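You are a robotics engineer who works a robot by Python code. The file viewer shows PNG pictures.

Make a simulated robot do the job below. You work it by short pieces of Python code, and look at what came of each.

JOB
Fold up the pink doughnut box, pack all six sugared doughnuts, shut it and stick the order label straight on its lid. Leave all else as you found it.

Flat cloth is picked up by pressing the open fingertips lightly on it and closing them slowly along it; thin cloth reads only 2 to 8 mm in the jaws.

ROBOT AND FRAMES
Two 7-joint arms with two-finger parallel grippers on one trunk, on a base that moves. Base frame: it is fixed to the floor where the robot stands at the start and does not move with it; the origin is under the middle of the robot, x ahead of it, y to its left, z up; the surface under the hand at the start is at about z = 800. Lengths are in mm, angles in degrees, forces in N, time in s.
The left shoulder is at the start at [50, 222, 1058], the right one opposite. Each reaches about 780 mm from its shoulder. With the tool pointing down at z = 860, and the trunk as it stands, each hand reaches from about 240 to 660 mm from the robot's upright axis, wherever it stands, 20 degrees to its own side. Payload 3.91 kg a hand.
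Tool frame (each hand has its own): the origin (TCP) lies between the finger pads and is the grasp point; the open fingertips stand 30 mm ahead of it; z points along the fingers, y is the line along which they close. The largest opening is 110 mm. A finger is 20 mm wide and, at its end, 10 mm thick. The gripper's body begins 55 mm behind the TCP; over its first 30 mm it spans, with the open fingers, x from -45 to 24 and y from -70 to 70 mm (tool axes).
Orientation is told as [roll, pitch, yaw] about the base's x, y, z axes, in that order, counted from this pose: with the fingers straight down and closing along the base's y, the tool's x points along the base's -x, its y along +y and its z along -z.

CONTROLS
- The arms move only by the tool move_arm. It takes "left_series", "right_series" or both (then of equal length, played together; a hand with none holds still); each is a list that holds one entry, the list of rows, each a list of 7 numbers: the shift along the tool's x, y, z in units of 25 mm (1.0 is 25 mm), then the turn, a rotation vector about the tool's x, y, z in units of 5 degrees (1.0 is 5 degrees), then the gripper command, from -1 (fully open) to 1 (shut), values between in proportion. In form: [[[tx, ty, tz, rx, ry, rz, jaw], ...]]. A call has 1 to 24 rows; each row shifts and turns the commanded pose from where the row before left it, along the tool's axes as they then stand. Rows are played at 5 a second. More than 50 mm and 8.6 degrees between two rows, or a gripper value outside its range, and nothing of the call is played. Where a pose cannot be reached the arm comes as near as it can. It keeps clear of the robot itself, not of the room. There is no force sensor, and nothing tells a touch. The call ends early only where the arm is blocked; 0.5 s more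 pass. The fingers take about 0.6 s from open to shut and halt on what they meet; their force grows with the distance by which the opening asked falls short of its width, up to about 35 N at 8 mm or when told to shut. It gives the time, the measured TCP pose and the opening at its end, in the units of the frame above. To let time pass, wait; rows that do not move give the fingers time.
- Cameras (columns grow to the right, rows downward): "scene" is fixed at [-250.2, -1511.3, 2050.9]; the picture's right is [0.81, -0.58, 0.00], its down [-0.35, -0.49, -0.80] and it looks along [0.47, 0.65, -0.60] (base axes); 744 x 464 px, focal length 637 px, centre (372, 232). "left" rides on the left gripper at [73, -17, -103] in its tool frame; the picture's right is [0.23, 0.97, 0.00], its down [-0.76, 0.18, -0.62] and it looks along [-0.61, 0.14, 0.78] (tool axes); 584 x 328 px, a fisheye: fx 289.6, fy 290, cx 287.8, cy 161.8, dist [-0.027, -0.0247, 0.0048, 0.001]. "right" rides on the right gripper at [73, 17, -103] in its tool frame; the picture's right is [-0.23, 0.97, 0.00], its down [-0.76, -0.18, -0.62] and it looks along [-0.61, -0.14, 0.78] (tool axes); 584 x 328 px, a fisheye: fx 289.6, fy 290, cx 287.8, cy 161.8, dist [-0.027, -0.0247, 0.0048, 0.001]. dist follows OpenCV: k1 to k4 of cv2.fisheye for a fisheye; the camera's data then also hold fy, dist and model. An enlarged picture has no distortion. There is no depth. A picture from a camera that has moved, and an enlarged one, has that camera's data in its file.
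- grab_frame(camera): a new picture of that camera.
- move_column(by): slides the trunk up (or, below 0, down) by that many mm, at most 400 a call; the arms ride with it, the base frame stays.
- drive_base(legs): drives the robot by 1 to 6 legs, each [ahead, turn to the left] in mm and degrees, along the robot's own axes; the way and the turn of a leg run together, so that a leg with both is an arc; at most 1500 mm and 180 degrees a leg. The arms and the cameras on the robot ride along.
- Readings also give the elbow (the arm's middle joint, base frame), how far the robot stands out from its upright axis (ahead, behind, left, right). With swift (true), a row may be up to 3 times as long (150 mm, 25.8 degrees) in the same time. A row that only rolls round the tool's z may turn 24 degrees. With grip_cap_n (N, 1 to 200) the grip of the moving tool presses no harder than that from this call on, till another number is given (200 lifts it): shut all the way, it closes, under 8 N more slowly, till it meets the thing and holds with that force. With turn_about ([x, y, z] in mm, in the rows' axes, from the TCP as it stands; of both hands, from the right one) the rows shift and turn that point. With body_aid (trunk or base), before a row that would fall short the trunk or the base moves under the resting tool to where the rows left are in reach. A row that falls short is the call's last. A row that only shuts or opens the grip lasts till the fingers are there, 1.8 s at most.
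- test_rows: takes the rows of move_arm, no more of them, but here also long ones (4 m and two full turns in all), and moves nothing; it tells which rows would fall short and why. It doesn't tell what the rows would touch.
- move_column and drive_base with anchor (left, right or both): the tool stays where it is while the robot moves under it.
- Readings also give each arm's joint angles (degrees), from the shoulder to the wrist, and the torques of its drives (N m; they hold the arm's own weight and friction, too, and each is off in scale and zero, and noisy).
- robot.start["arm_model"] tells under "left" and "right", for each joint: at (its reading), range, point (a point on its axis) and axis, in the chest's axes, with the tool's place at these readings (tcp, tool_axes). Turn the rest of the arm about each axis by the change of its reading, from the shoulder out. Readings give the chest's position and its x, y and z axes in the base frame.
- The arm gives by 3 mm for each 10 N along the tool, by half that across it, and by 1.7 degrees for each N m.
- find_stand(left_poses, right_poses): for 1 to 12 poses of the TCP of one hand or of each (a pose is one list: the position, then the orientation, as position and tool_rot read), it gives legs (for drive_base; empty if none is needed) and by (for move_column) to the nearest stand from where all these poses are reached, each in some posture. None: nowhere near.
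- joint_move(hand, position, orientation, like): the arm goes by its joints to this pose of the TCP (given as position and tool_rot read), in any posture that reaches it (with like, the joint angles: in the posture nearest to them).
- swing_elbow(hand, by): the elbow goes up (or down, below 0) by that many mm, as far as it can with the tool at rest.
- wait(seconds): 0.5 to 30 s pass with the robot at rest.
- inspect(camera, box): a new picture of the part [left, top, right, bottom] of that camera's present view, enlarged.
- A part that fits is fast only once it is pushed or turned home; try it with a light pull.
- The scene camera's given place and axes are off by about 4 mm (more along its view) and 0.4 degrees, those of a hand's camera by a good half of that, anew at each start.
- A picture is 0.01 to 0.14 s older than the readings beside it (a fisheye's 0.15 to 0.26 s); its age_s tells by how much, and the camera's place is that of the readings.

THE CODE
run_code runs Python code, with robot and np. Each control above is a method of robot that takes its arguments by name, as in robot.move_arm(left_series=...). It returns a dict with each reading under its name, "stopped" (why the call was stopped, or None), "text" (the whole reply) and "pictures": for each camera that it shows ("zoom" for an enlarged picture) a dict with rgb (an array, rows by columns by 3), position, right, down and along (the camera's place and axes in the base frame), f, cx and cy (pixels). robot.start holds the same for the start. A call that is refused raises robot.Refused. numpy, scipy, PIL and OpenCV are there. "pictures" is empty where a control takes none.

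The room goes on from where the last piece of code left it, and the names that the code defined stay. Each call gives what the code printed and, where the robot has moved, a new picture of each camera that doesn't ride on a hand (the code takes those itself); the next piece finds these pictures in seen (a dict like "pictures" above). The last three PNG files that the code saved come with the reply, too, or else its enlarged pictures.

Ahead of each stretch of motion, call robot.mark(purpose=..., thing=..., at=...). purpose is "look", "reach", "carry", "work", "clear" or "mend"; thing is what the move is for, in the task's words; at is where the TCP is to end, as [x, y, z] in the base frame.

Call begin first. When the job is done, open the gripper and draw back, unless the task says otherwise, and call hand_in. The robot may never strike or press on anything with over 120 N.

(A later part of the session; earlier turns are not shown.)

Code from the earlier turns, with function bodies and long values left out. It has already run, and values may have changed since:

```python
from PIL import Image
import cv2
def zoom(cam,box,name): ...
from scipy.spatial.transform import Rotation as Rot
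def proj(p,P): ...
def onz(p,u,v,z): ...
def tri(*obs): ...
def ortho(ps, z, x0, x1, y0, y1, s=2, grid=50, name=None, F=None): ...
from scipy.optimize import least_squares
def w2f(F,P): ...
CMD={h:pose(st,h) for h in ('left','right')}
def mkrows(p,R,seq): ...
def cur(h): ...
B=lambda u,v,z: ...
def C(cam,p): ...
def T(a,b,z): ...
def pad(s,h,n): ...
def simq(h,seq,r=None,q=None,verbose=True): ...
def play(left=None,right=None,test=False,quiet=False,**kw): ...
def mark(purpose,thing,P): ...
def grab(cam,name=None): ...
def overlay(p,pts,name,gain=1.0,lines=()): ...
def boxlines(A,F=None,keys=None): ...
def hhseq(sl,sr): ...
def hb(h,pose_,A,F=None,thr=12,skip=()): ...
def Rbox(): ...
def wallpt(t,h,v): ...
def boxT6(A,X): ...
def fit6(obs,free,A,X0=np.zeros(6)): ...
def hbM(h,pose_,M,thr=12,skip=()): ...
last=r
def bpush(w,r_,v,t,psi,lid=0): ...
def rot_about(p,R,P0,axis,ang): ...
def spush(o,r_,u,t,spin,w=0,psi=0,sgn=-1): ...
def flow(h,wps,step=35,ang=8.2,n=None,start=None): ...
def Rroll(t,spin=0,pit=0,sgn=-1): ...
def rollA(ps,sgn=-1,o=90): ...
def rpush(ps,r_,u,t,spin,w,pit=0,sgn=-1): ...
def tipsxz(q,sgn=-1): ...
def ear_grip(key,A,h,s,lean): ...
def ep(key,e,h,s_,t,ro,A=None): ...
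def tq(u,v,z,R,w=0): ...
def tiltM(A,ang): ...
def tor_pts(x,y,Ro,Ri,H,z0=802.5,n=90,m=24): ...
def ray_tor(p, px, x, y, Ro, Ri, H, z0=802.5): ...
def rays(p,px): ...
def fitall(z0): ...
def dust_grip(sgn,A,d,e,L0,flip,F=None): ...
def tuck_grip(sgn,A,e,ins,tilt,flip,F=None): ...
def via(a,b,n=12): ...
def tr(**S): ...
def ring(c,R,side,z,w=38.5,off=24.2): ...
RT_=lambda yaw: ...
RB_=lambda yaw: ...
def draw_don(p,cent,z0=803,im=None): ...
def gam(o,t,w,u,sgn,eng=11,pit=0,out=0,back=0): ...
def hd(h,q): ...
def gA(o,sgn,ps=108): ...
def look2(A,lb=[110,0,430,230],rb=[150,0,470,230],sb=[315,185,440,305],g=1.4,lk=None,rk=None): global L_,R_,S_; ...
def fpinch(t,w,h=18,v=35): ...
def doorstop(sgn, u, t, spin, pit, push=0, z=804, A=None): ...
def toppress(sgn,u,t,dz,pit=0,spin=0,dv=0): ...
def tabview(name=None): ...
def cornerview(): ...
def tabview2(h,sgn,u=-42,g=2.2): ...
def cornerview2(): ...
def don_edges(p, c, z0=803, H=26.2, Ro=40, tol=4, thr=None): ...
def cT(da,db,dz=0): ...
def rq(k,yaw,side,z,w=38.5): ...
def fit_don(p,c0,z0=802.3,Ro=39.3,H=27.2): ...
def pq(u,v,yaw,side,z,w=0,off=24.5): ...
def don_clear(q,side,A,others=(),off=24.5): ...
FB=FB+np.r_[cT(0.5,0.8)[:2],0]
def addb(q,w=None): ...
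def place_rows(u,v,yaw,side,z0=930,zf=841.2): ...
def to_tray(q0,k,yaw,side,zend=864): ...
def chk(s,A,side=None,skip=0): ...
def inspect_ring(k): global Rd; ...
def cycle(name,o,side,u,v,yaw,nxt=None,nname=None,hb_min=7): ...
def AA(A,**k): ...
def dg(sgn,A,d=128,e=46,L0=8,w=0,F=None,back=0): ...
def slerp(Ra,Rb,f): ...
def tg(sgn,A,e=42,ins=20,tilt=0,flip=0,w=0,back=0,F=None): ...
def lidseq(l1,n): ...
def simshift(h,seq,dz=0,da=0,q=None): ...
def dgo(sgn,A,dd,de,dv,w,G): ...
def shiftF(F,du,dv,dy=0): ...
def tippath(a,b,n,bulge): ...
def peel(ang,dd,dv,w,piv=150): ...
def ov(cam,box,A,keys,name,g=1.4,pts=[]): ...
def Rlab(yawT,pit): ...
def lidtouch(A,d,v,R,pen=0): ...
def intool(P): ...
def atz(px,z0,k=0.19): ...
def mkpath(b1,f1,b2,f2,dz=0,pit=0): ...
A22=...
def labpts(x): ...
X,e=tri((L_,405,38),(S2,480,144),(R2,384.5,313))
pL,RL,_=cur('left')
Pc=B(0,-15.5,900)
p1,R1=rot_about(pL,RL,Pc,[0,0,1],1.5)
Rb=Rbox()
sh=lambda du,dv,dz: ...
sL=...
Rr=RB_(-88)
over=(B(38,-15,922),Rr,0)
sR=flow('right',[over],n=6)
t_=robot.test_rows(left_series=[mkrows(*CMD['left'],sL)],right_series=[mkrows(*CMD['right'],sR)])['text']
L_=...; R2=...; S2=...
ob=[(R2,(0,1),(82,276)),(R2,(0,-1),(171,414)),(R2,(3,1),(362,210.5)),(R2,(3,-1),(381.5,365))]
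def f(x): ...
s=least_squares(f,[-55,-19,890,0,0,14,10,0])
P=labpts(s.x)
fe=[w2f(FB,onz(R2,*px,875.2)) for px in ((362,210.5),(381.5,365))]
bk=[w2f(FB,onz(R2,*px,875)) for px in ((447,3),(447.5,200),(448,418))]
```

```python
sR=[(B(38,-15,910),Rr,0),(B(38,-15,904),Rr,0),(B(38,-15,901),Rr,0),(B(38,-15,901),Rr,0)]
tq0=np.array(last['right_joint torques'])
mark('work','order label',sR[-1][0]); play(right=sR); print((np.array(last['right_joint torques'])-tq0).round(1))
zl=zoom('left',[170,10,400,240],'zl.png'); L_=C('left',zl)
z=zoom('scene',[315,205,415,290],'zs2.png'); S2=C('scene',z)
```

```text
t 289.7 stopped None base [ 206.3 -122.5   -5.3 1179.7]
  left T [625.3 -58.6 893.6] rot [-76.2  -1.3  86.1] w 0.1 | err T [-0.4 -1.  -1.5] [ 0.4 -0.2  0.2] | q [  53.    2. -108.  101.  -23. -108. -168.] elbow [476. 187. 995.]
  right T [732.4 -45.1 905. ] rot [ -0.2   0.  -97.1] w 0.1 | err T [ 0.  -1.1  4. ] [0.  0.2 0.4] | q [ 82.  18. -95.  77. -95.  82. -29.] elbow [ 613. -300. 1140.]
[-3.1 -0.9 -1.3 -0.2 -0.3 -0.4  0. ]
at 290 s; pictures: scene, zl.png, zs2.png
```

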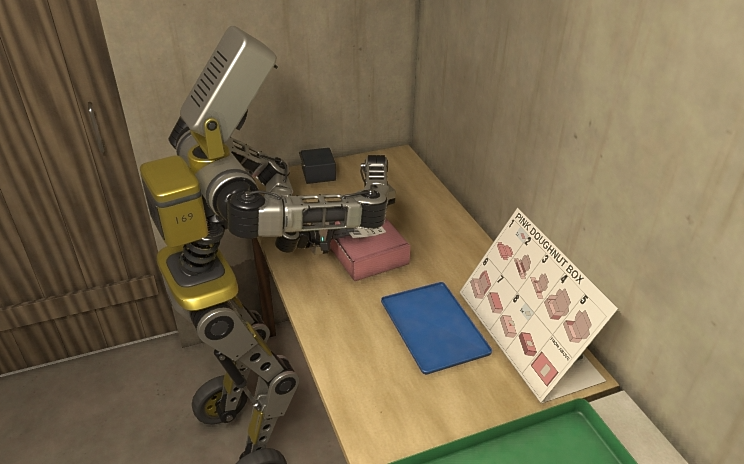

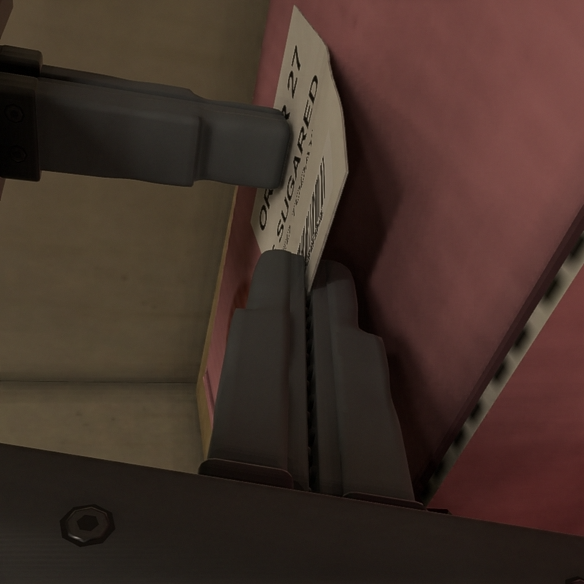

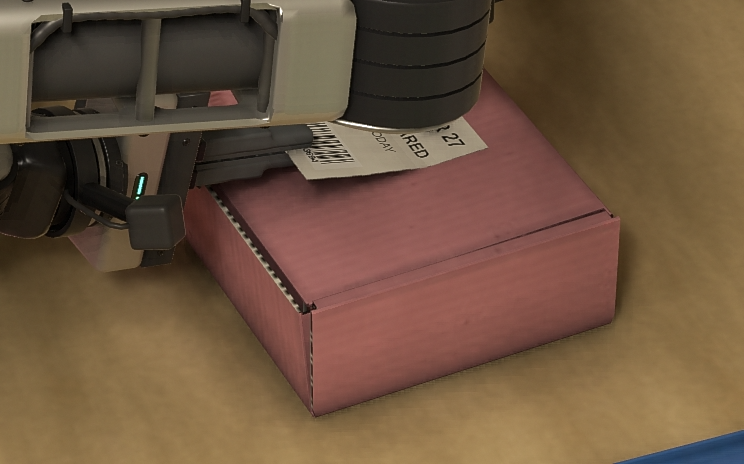

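```python
Sb=C('scene',zoom('scene',[350,215,420,285],'zs0.png'))
pL,RL,_=cur('left')
sR=[(B(38,-15,910),Rr,0),(B(24,-15,922),Rr,0),(B(6,-15,926),Rr,0),(B(6,-15,926),Rr,0)]
sL=[(pL,RL,0),(pL,RL,0),(pL+Rbox()@[-2,0,0.5],RL,0),(pL+Rbox()@[-4.5,0,1],RL,0)]
print(hhseq(sL,sR))
mark('work','order label',sL[-1][0]); play(left=sL,right=sR)
Sa=C('scene',zoom('scene',[350,215,420,285],'zs1.png'))
g0=cv2.cvtColor(Sb['rgb'],cv2.COLOR_RGB2GRAY); g1=cv2.cvtColor(Sa['rgb'],cv2.COLOR_RGB2GRAY)
Image.fromarray(np.hstack([Sa['rgb'],np.dstack([g0,g1,g1])])).save('zs1.png')
zr2=zoom('right',[100,0,440,230],'zr.png'); R2=C('right',zr2)
o_=ortho([R2],875,-110,110,-130,110,s=3,grid=20,name='o.png',F=FB)
```

```text
(35.6, 'L tip-', 'R tip-', 2)
t 290.8 stopped None base [ 207.3 -122.    -5.3 1178.4]
  left T [622.7 -57.9 894.6] rot [-76.1  -1.3  86. ] w 0.1 | err T [ 1.5  0.1 -1.5] [ 0.4 -0.1  0.1] | q [  52.    1. -108.  102.  -23. -108. -168.] elbow [476. 186. 996.]
  right T [700.6 -48.1 927.3] rot [ -0.2   0.1 -97.2] w 0.1 | err T [ 0.1 -1.1  1.3] [0.1 0.2 0.3] | q [ 85.  22. -94.  88. -95.  84. -22.] elbow [ 614. -322. 1151.]
at 291 s; pictures: scene, zs1.png, zr.png, o.png
```

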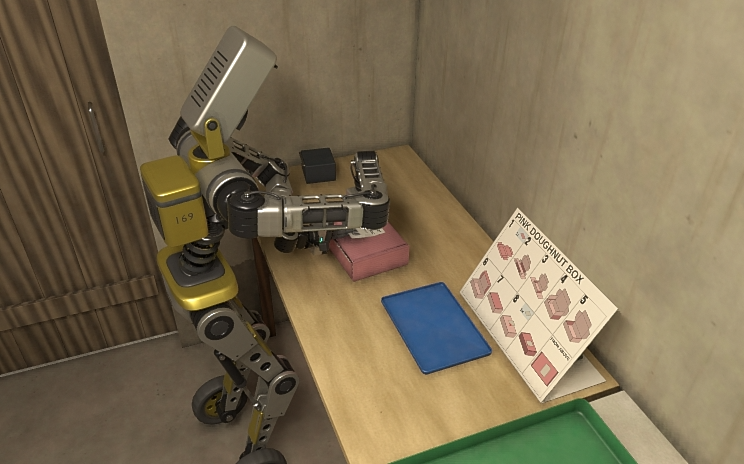

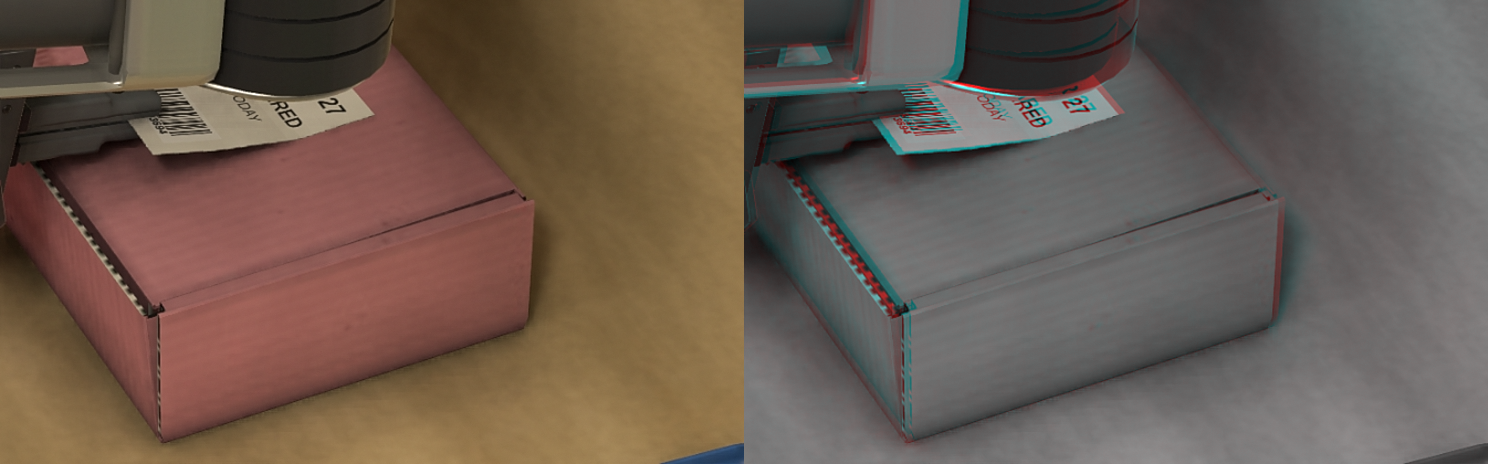

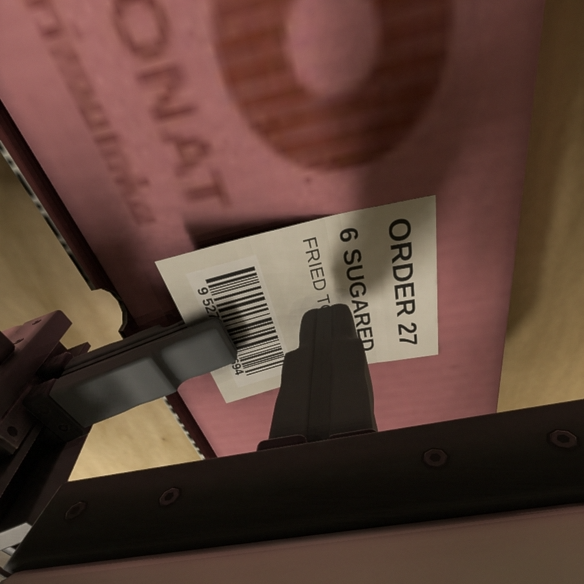

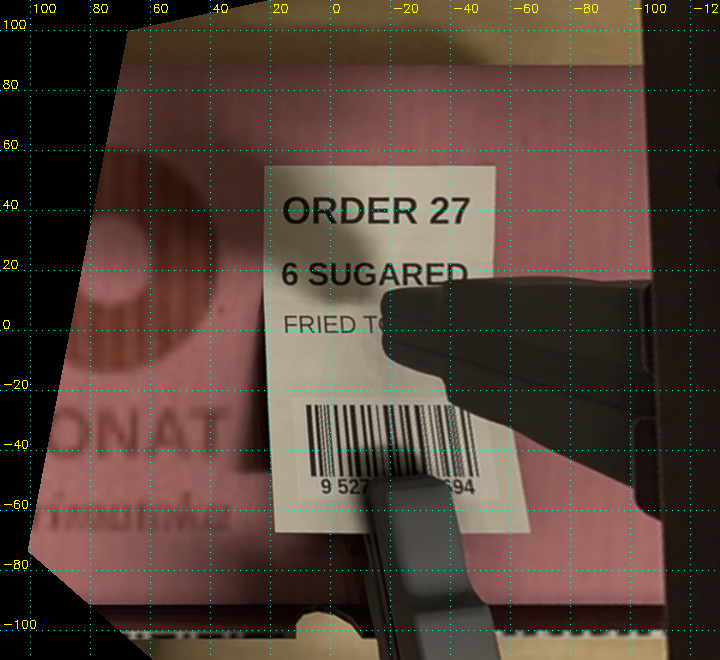

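```python
FB[:]=shiftF(FB,-2.7,0)
pL,RL,_=cur('left'); Rb=Rbox()
op=(pL-1.5*RL[:,1],RL,6)
Rk=Rlab(-18,16)
w1=(op[0]-14*RL[:,2]-1.5*RL[:,1],RL,8); w2=(op[0]-42*RL[:,2]-3*RL[:,1],RL,12)
park=(T(600,200,965),Rk,60)
sL=[op,op,w1,w2]+flow('left',[(T(572,20,940),slerp(RL,Rk,.3),30),park],start=w2,step=42)
Rr=RB_(-88); cr=cur('right')
sR=[cr]*5+[(B(1,-15,914),Rr,0),(B(1,-15,904),Rr,0),(B(1,-15,899),Rr,0),(B(1,-15,899),Rr,0)]
n=max(len(sL),len(sR)); sL=pad(sL,'left',n); sR=pad(sR,'right',n); A23=AA(A22,lid=91.3)
print(n,[hb('left',q,A23,thr=5) for q in sL],hhseq(sL,sR)); oo=simq('left',sL)
t_=robot.test_rows(left_series=[mkrows(*CMD['left'],sL)],right_series=[mkrows(*CMD['right'],sR)])['text']; print(t_)
if 'short' not in t_:
    mark('clear','order label',w2[0]); play(left=sL[:4],quiet=True)
    mark('work','order label',sR[-1][0]); play(left=sL[4:],right=sR[4:])
    zr2=zoom('right',[100,0,440,230],'zr.png'); R2=C('right',zr2)
    z=zoom('scene',[315,205,420,290],'zs2.png')
```

```text
11 [[('tip+', 'lid', 4.0)], [('tip+', 'lid', 4.0)], [], [], [], [], [], [], [], [], []] (36.9, 'L tip-', 'R tip-', 0)
 sim left qmin [  51.   -1. -130.  102.  -43. -116. -170.] qmax [  88.   77. -108.  140.  -23.  -38. -155.] elbow b [178. 458.] end elbow [ 279.  458. 1162.] sw 110 err 0.1
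every row is in reach
t 294.0 stopped None base [ 206.8 -122.5   -5.3 1179. ]
  left T [598.1 199.2 965.3] rot [-73.9  -0.4  57.7] w 60.0 | err T [-1.9 -0.8  0.3] [ 0.4 -0.1  0.4] | q [  82.   78. -124.  135.  -42.  -38. -158.] elbow [ 278.  458. 1157.]
  right T [693.4 -48.7 904.8] rot [  0.    0.  -97.2] w 0.1 | err T [ 0.5 -1.1  5.8] [0.  0.  0.3] | q [ 82.  22. -96.  88. -97.  82. -21.] elbow [ 608. -320. 1138.]
at 294 s; pictures: scene, zr.png, zs2.png
```

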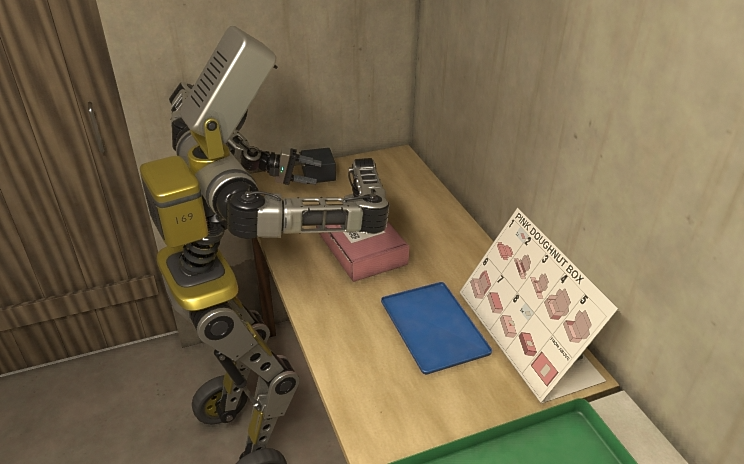

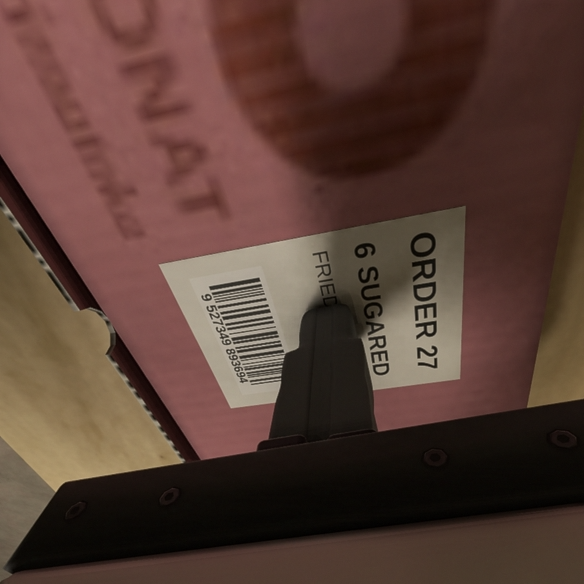

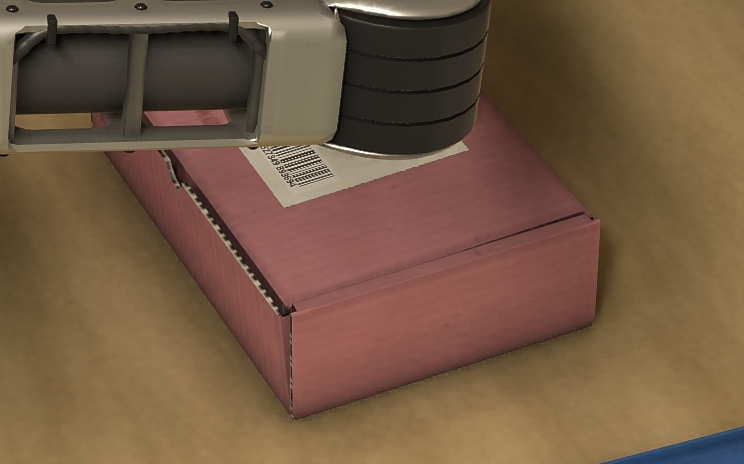

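```python
sR=[(B(1,-15,911),Rr,0),(B(-20,-15,917),Rr,0),(B(-37,-15,912),Rr,0),(B(-37,-15,903),Rr,0),(B(-37,-15,897.5),Rr,0),(B(-37,-15,897.5),Rr,0),(B(-37,-15,897.5),Rr,0)]
mark('work','order label',sR[-1][0]); play(right=sR)
zr2=zoom('right',[100,0,440,230],'zr.png'); R2=C('right',zr2)
z=zoom('scene',[315,205,420,290],'zs2.png')
```

```text
t 295.5 stopped None base [ 206.6 -122.5   -5.3 1179.2]
  left T [597.9 198.6 965.1] rot [-74.   -0.5  57.7] w 60.0 | err T [-2.1 -1.4  0.1] [ 0.4 -0.3  0.4] | q [  81.   77. -124.  135.  -42.  -38. -158.] elbow [ 274.  456. 1157.]
  right T [655.2 -52.2 903.1] rot [  0.3  -0.1 -97.2] w 0.1 | err T [ 0.2 -1.1  5.6] [-0.1 -0.3  0.3] | q [ 82.  24. -96.  98. -99.  82. -13.] elbow [ 606. -333. 1136.]
at 296 s; pictures: scene, zr.png, zs2.png
```

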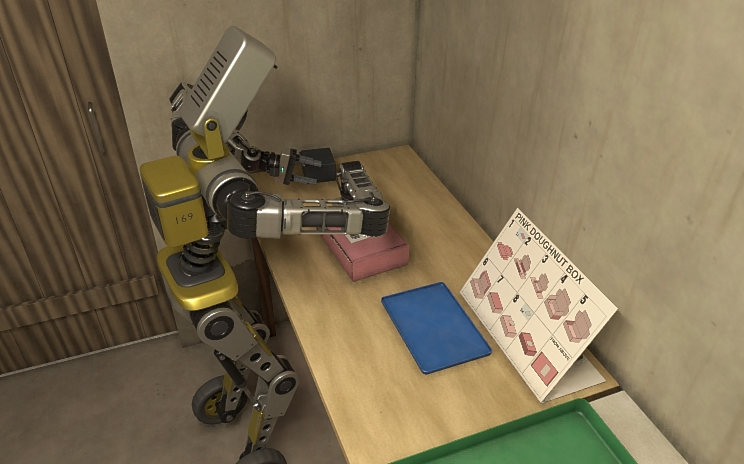

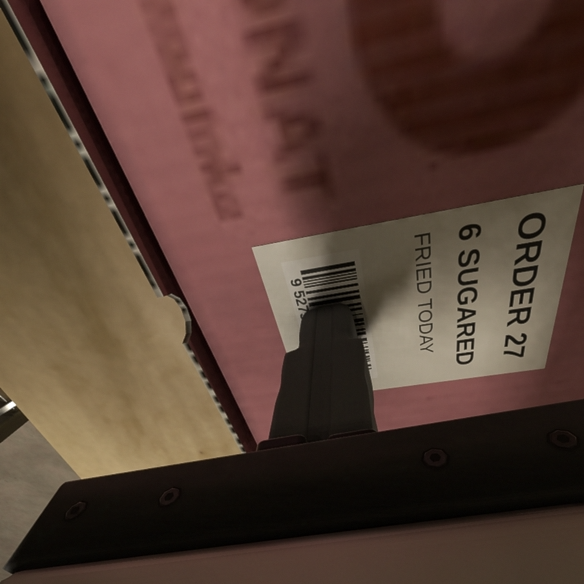

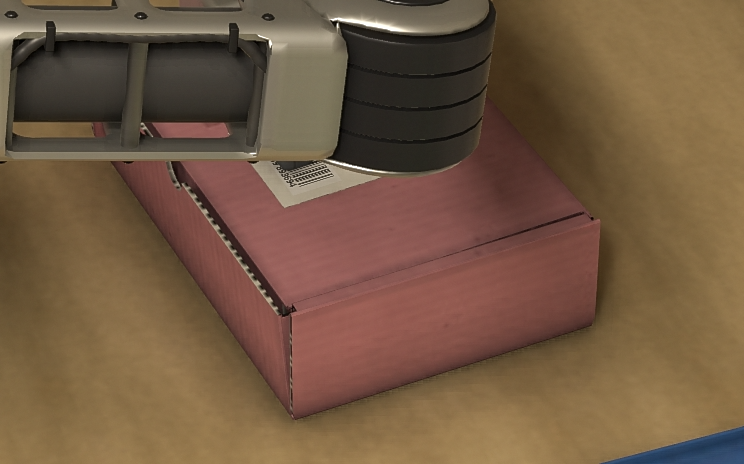

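```python
st=(B(-37,-15,916),Rr,0); parkR=(B(-135,-10,1065),Rr,70)
sR=[st]+flow('right',[(B(-50,-14,970),Rr,30),parkR],start=st,step=42)
t_=robot.test_rows(right_series=[mkrows(*CMD['right'],sR)])['text']; hq=hhseq([cur('left')],sR); print(t_,hq)
if 'short' not in t_ and hq[0]>30:
    mark('clear','doughnut box',parkR[0]); play(right=sR)
    Rf=C('right',grab('right','gr.png'))
    z=zoom('scene',[310,200,420,290],'zs2.png'); S2=C('scene',z)
    R2=C('right',zoom('right',[280,0,560,240],'zr.png'))
```

```text
every row is in reach (132.0, 'L tip-', 'R cam', 0)
t 297.2 stopped None base [ 207.1 -122.    -5.3 1180.4]
  left T [598.7 199.9 963.8] rot [-73.9  -0.5  57.7] w 60.0 | err T [-1.3 -0.1 -1.2] [ 0.5 -0.2  0.4] | q [  81.   77. -124.  135.  -42.  -38. -158.] elbow [ 274.  456. 1157.]
  right T [ 558.   -59.3 1066. ] rot [  0.3  -0.1 -97.3] w 70.3 | err T [ 1.1 -4.2  1. ] [-0.1 -0.3  0.2] | q [ 99.  26. -83. 119. -78.  96.   6.] elbow [ 606. -340. 1226.]
at 297 s; pictures: scene, gr.png, zs2.png, zr.png
```

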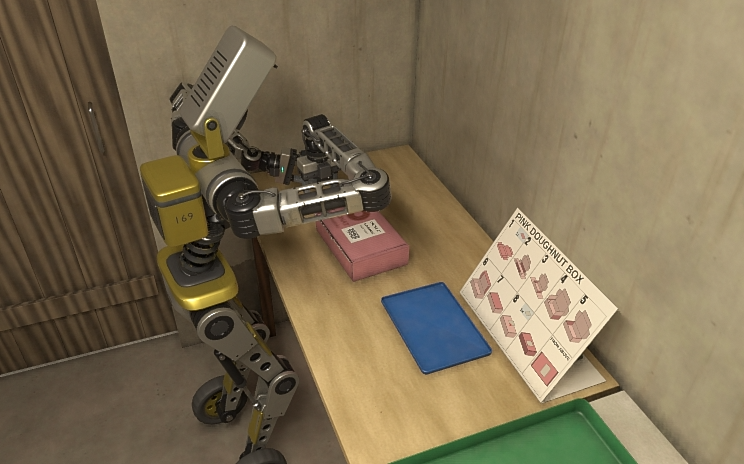

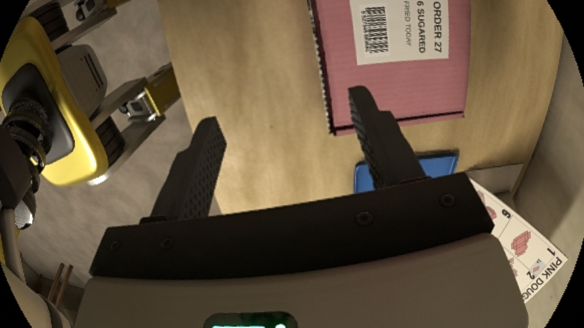

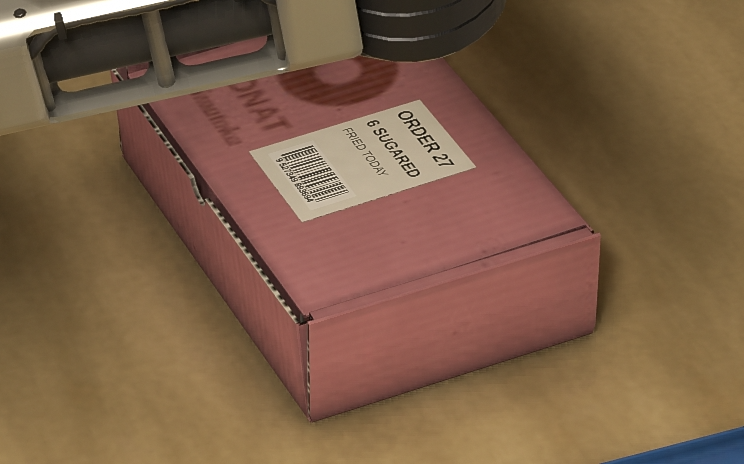

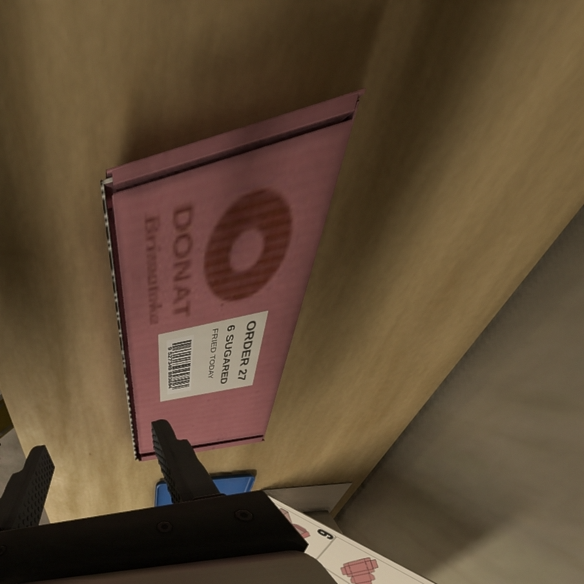

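```python
Sb=C('scene',zoom('scene',[340,215,420,285],'t.png'))
robot.wait(seconds=8)
Sa=C('scene',zoom('scene',[340,215,420,285],'t.png'))
g0=cv2.cvtColor(Sb['rgb'],cv2.COLOR_RGB2GRAY); g1=cv2.cvtColor(Sa['rgb'],cv2.COLOR_RGB2GRAY)
now=robot.grab_frame(camera='scene')['pictures']['scene']['rgb']; s0=robot.start['pictures']['scene']['rgb']
a0=cv2.cvtColor(s0,cv2.COLOR_RGB2GRAY); a1=cv2.cvtColor(now,cv2.COLOR_RGB2GRAY)
Image.fromarray(np.hstack([np.dstack([g0,g1,g1]),np.dstack([a0,a1,a1])])).save('cmp.png')
R2=C('right',zoom('right',[280,0,560,240],'t.png'))
ortho([R2],874,-115,115,-160,165,s=3,grid=20,name='o.png',F=FB)
lab=[w2f(FB,onz(S2,*px,874)) for px in ((249,152),(419,100),(476,167),(302,222))]; print(np.round(lab,1),np.mean(lab,0).round(1))
ed=[w2f(FB,onz(S2,*px,877)) for px in ((310,324),(600,236))]; print(np.round(ed,1))
an=lambda a,b: round(float(np.degrees(np.arctan2(b[1]-a[1],b[0]-a[0]))),2); print('label',an(lab[0],lab[1]),an(lab[3],lab[2]),'wall',an(*ed))
```

```text
[[-60.1  18.3 874. ]
 [ 55.1  21.5 874. ]
 [ 55.3 -54.1 874. ]
 [-60.1 -57.2 874. ]] [ -2.5 -17.9 874. ]
[[ -96.5 -146.5  877. ]
 [  87.7 -147.7  877. ]]
label 1.61 1.55 wall -0.35
at 305 s; pictures: scene, cmp.png, t.png, o.png
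```

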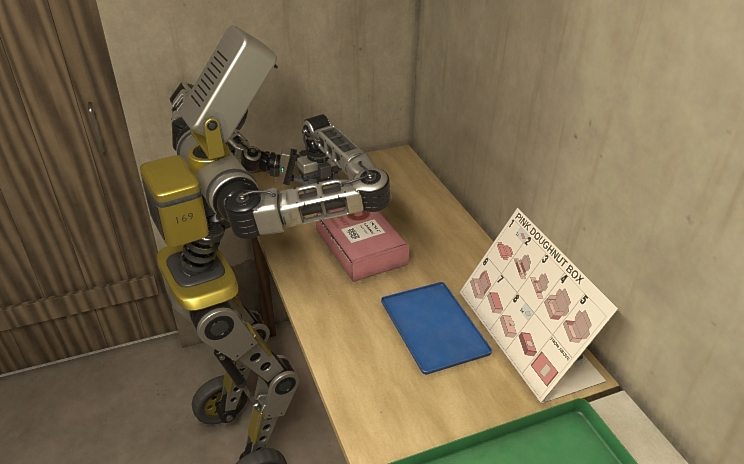

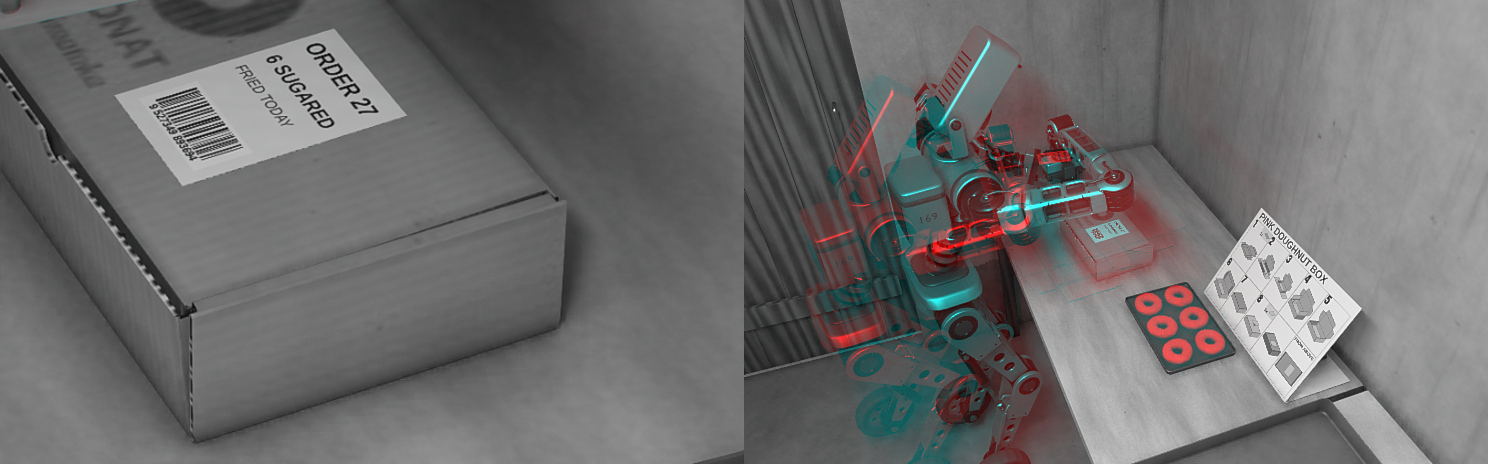

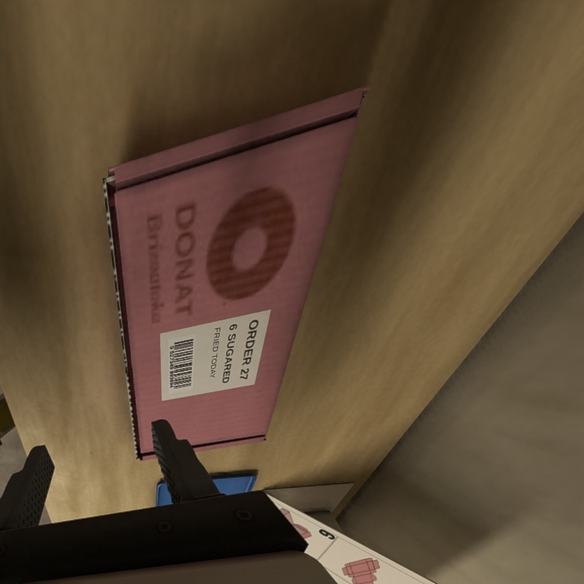

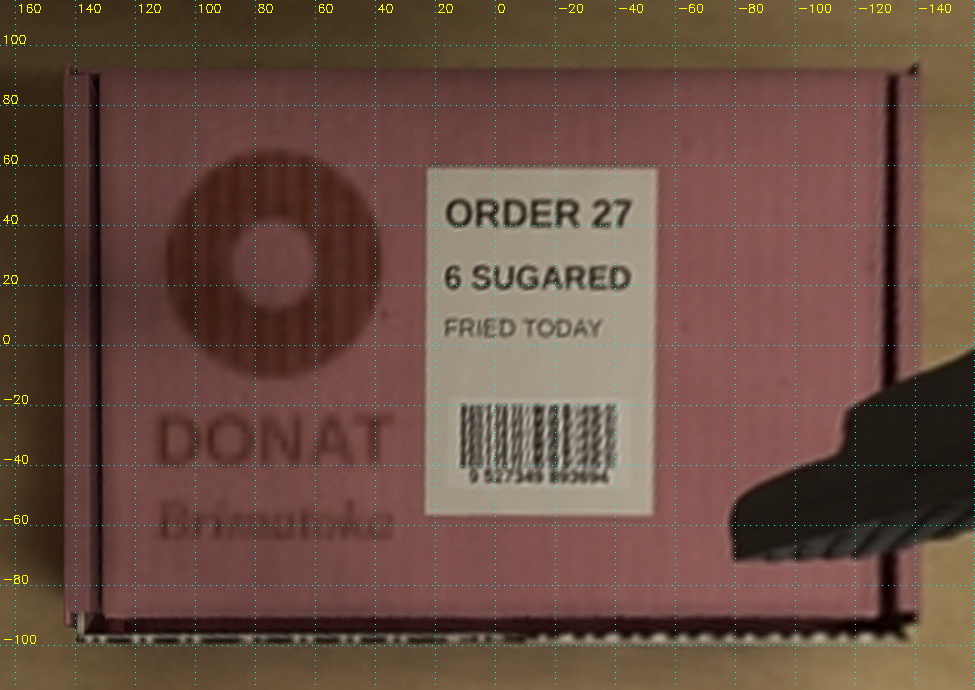

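Request:
hand_in()

```text
Handed in.
```

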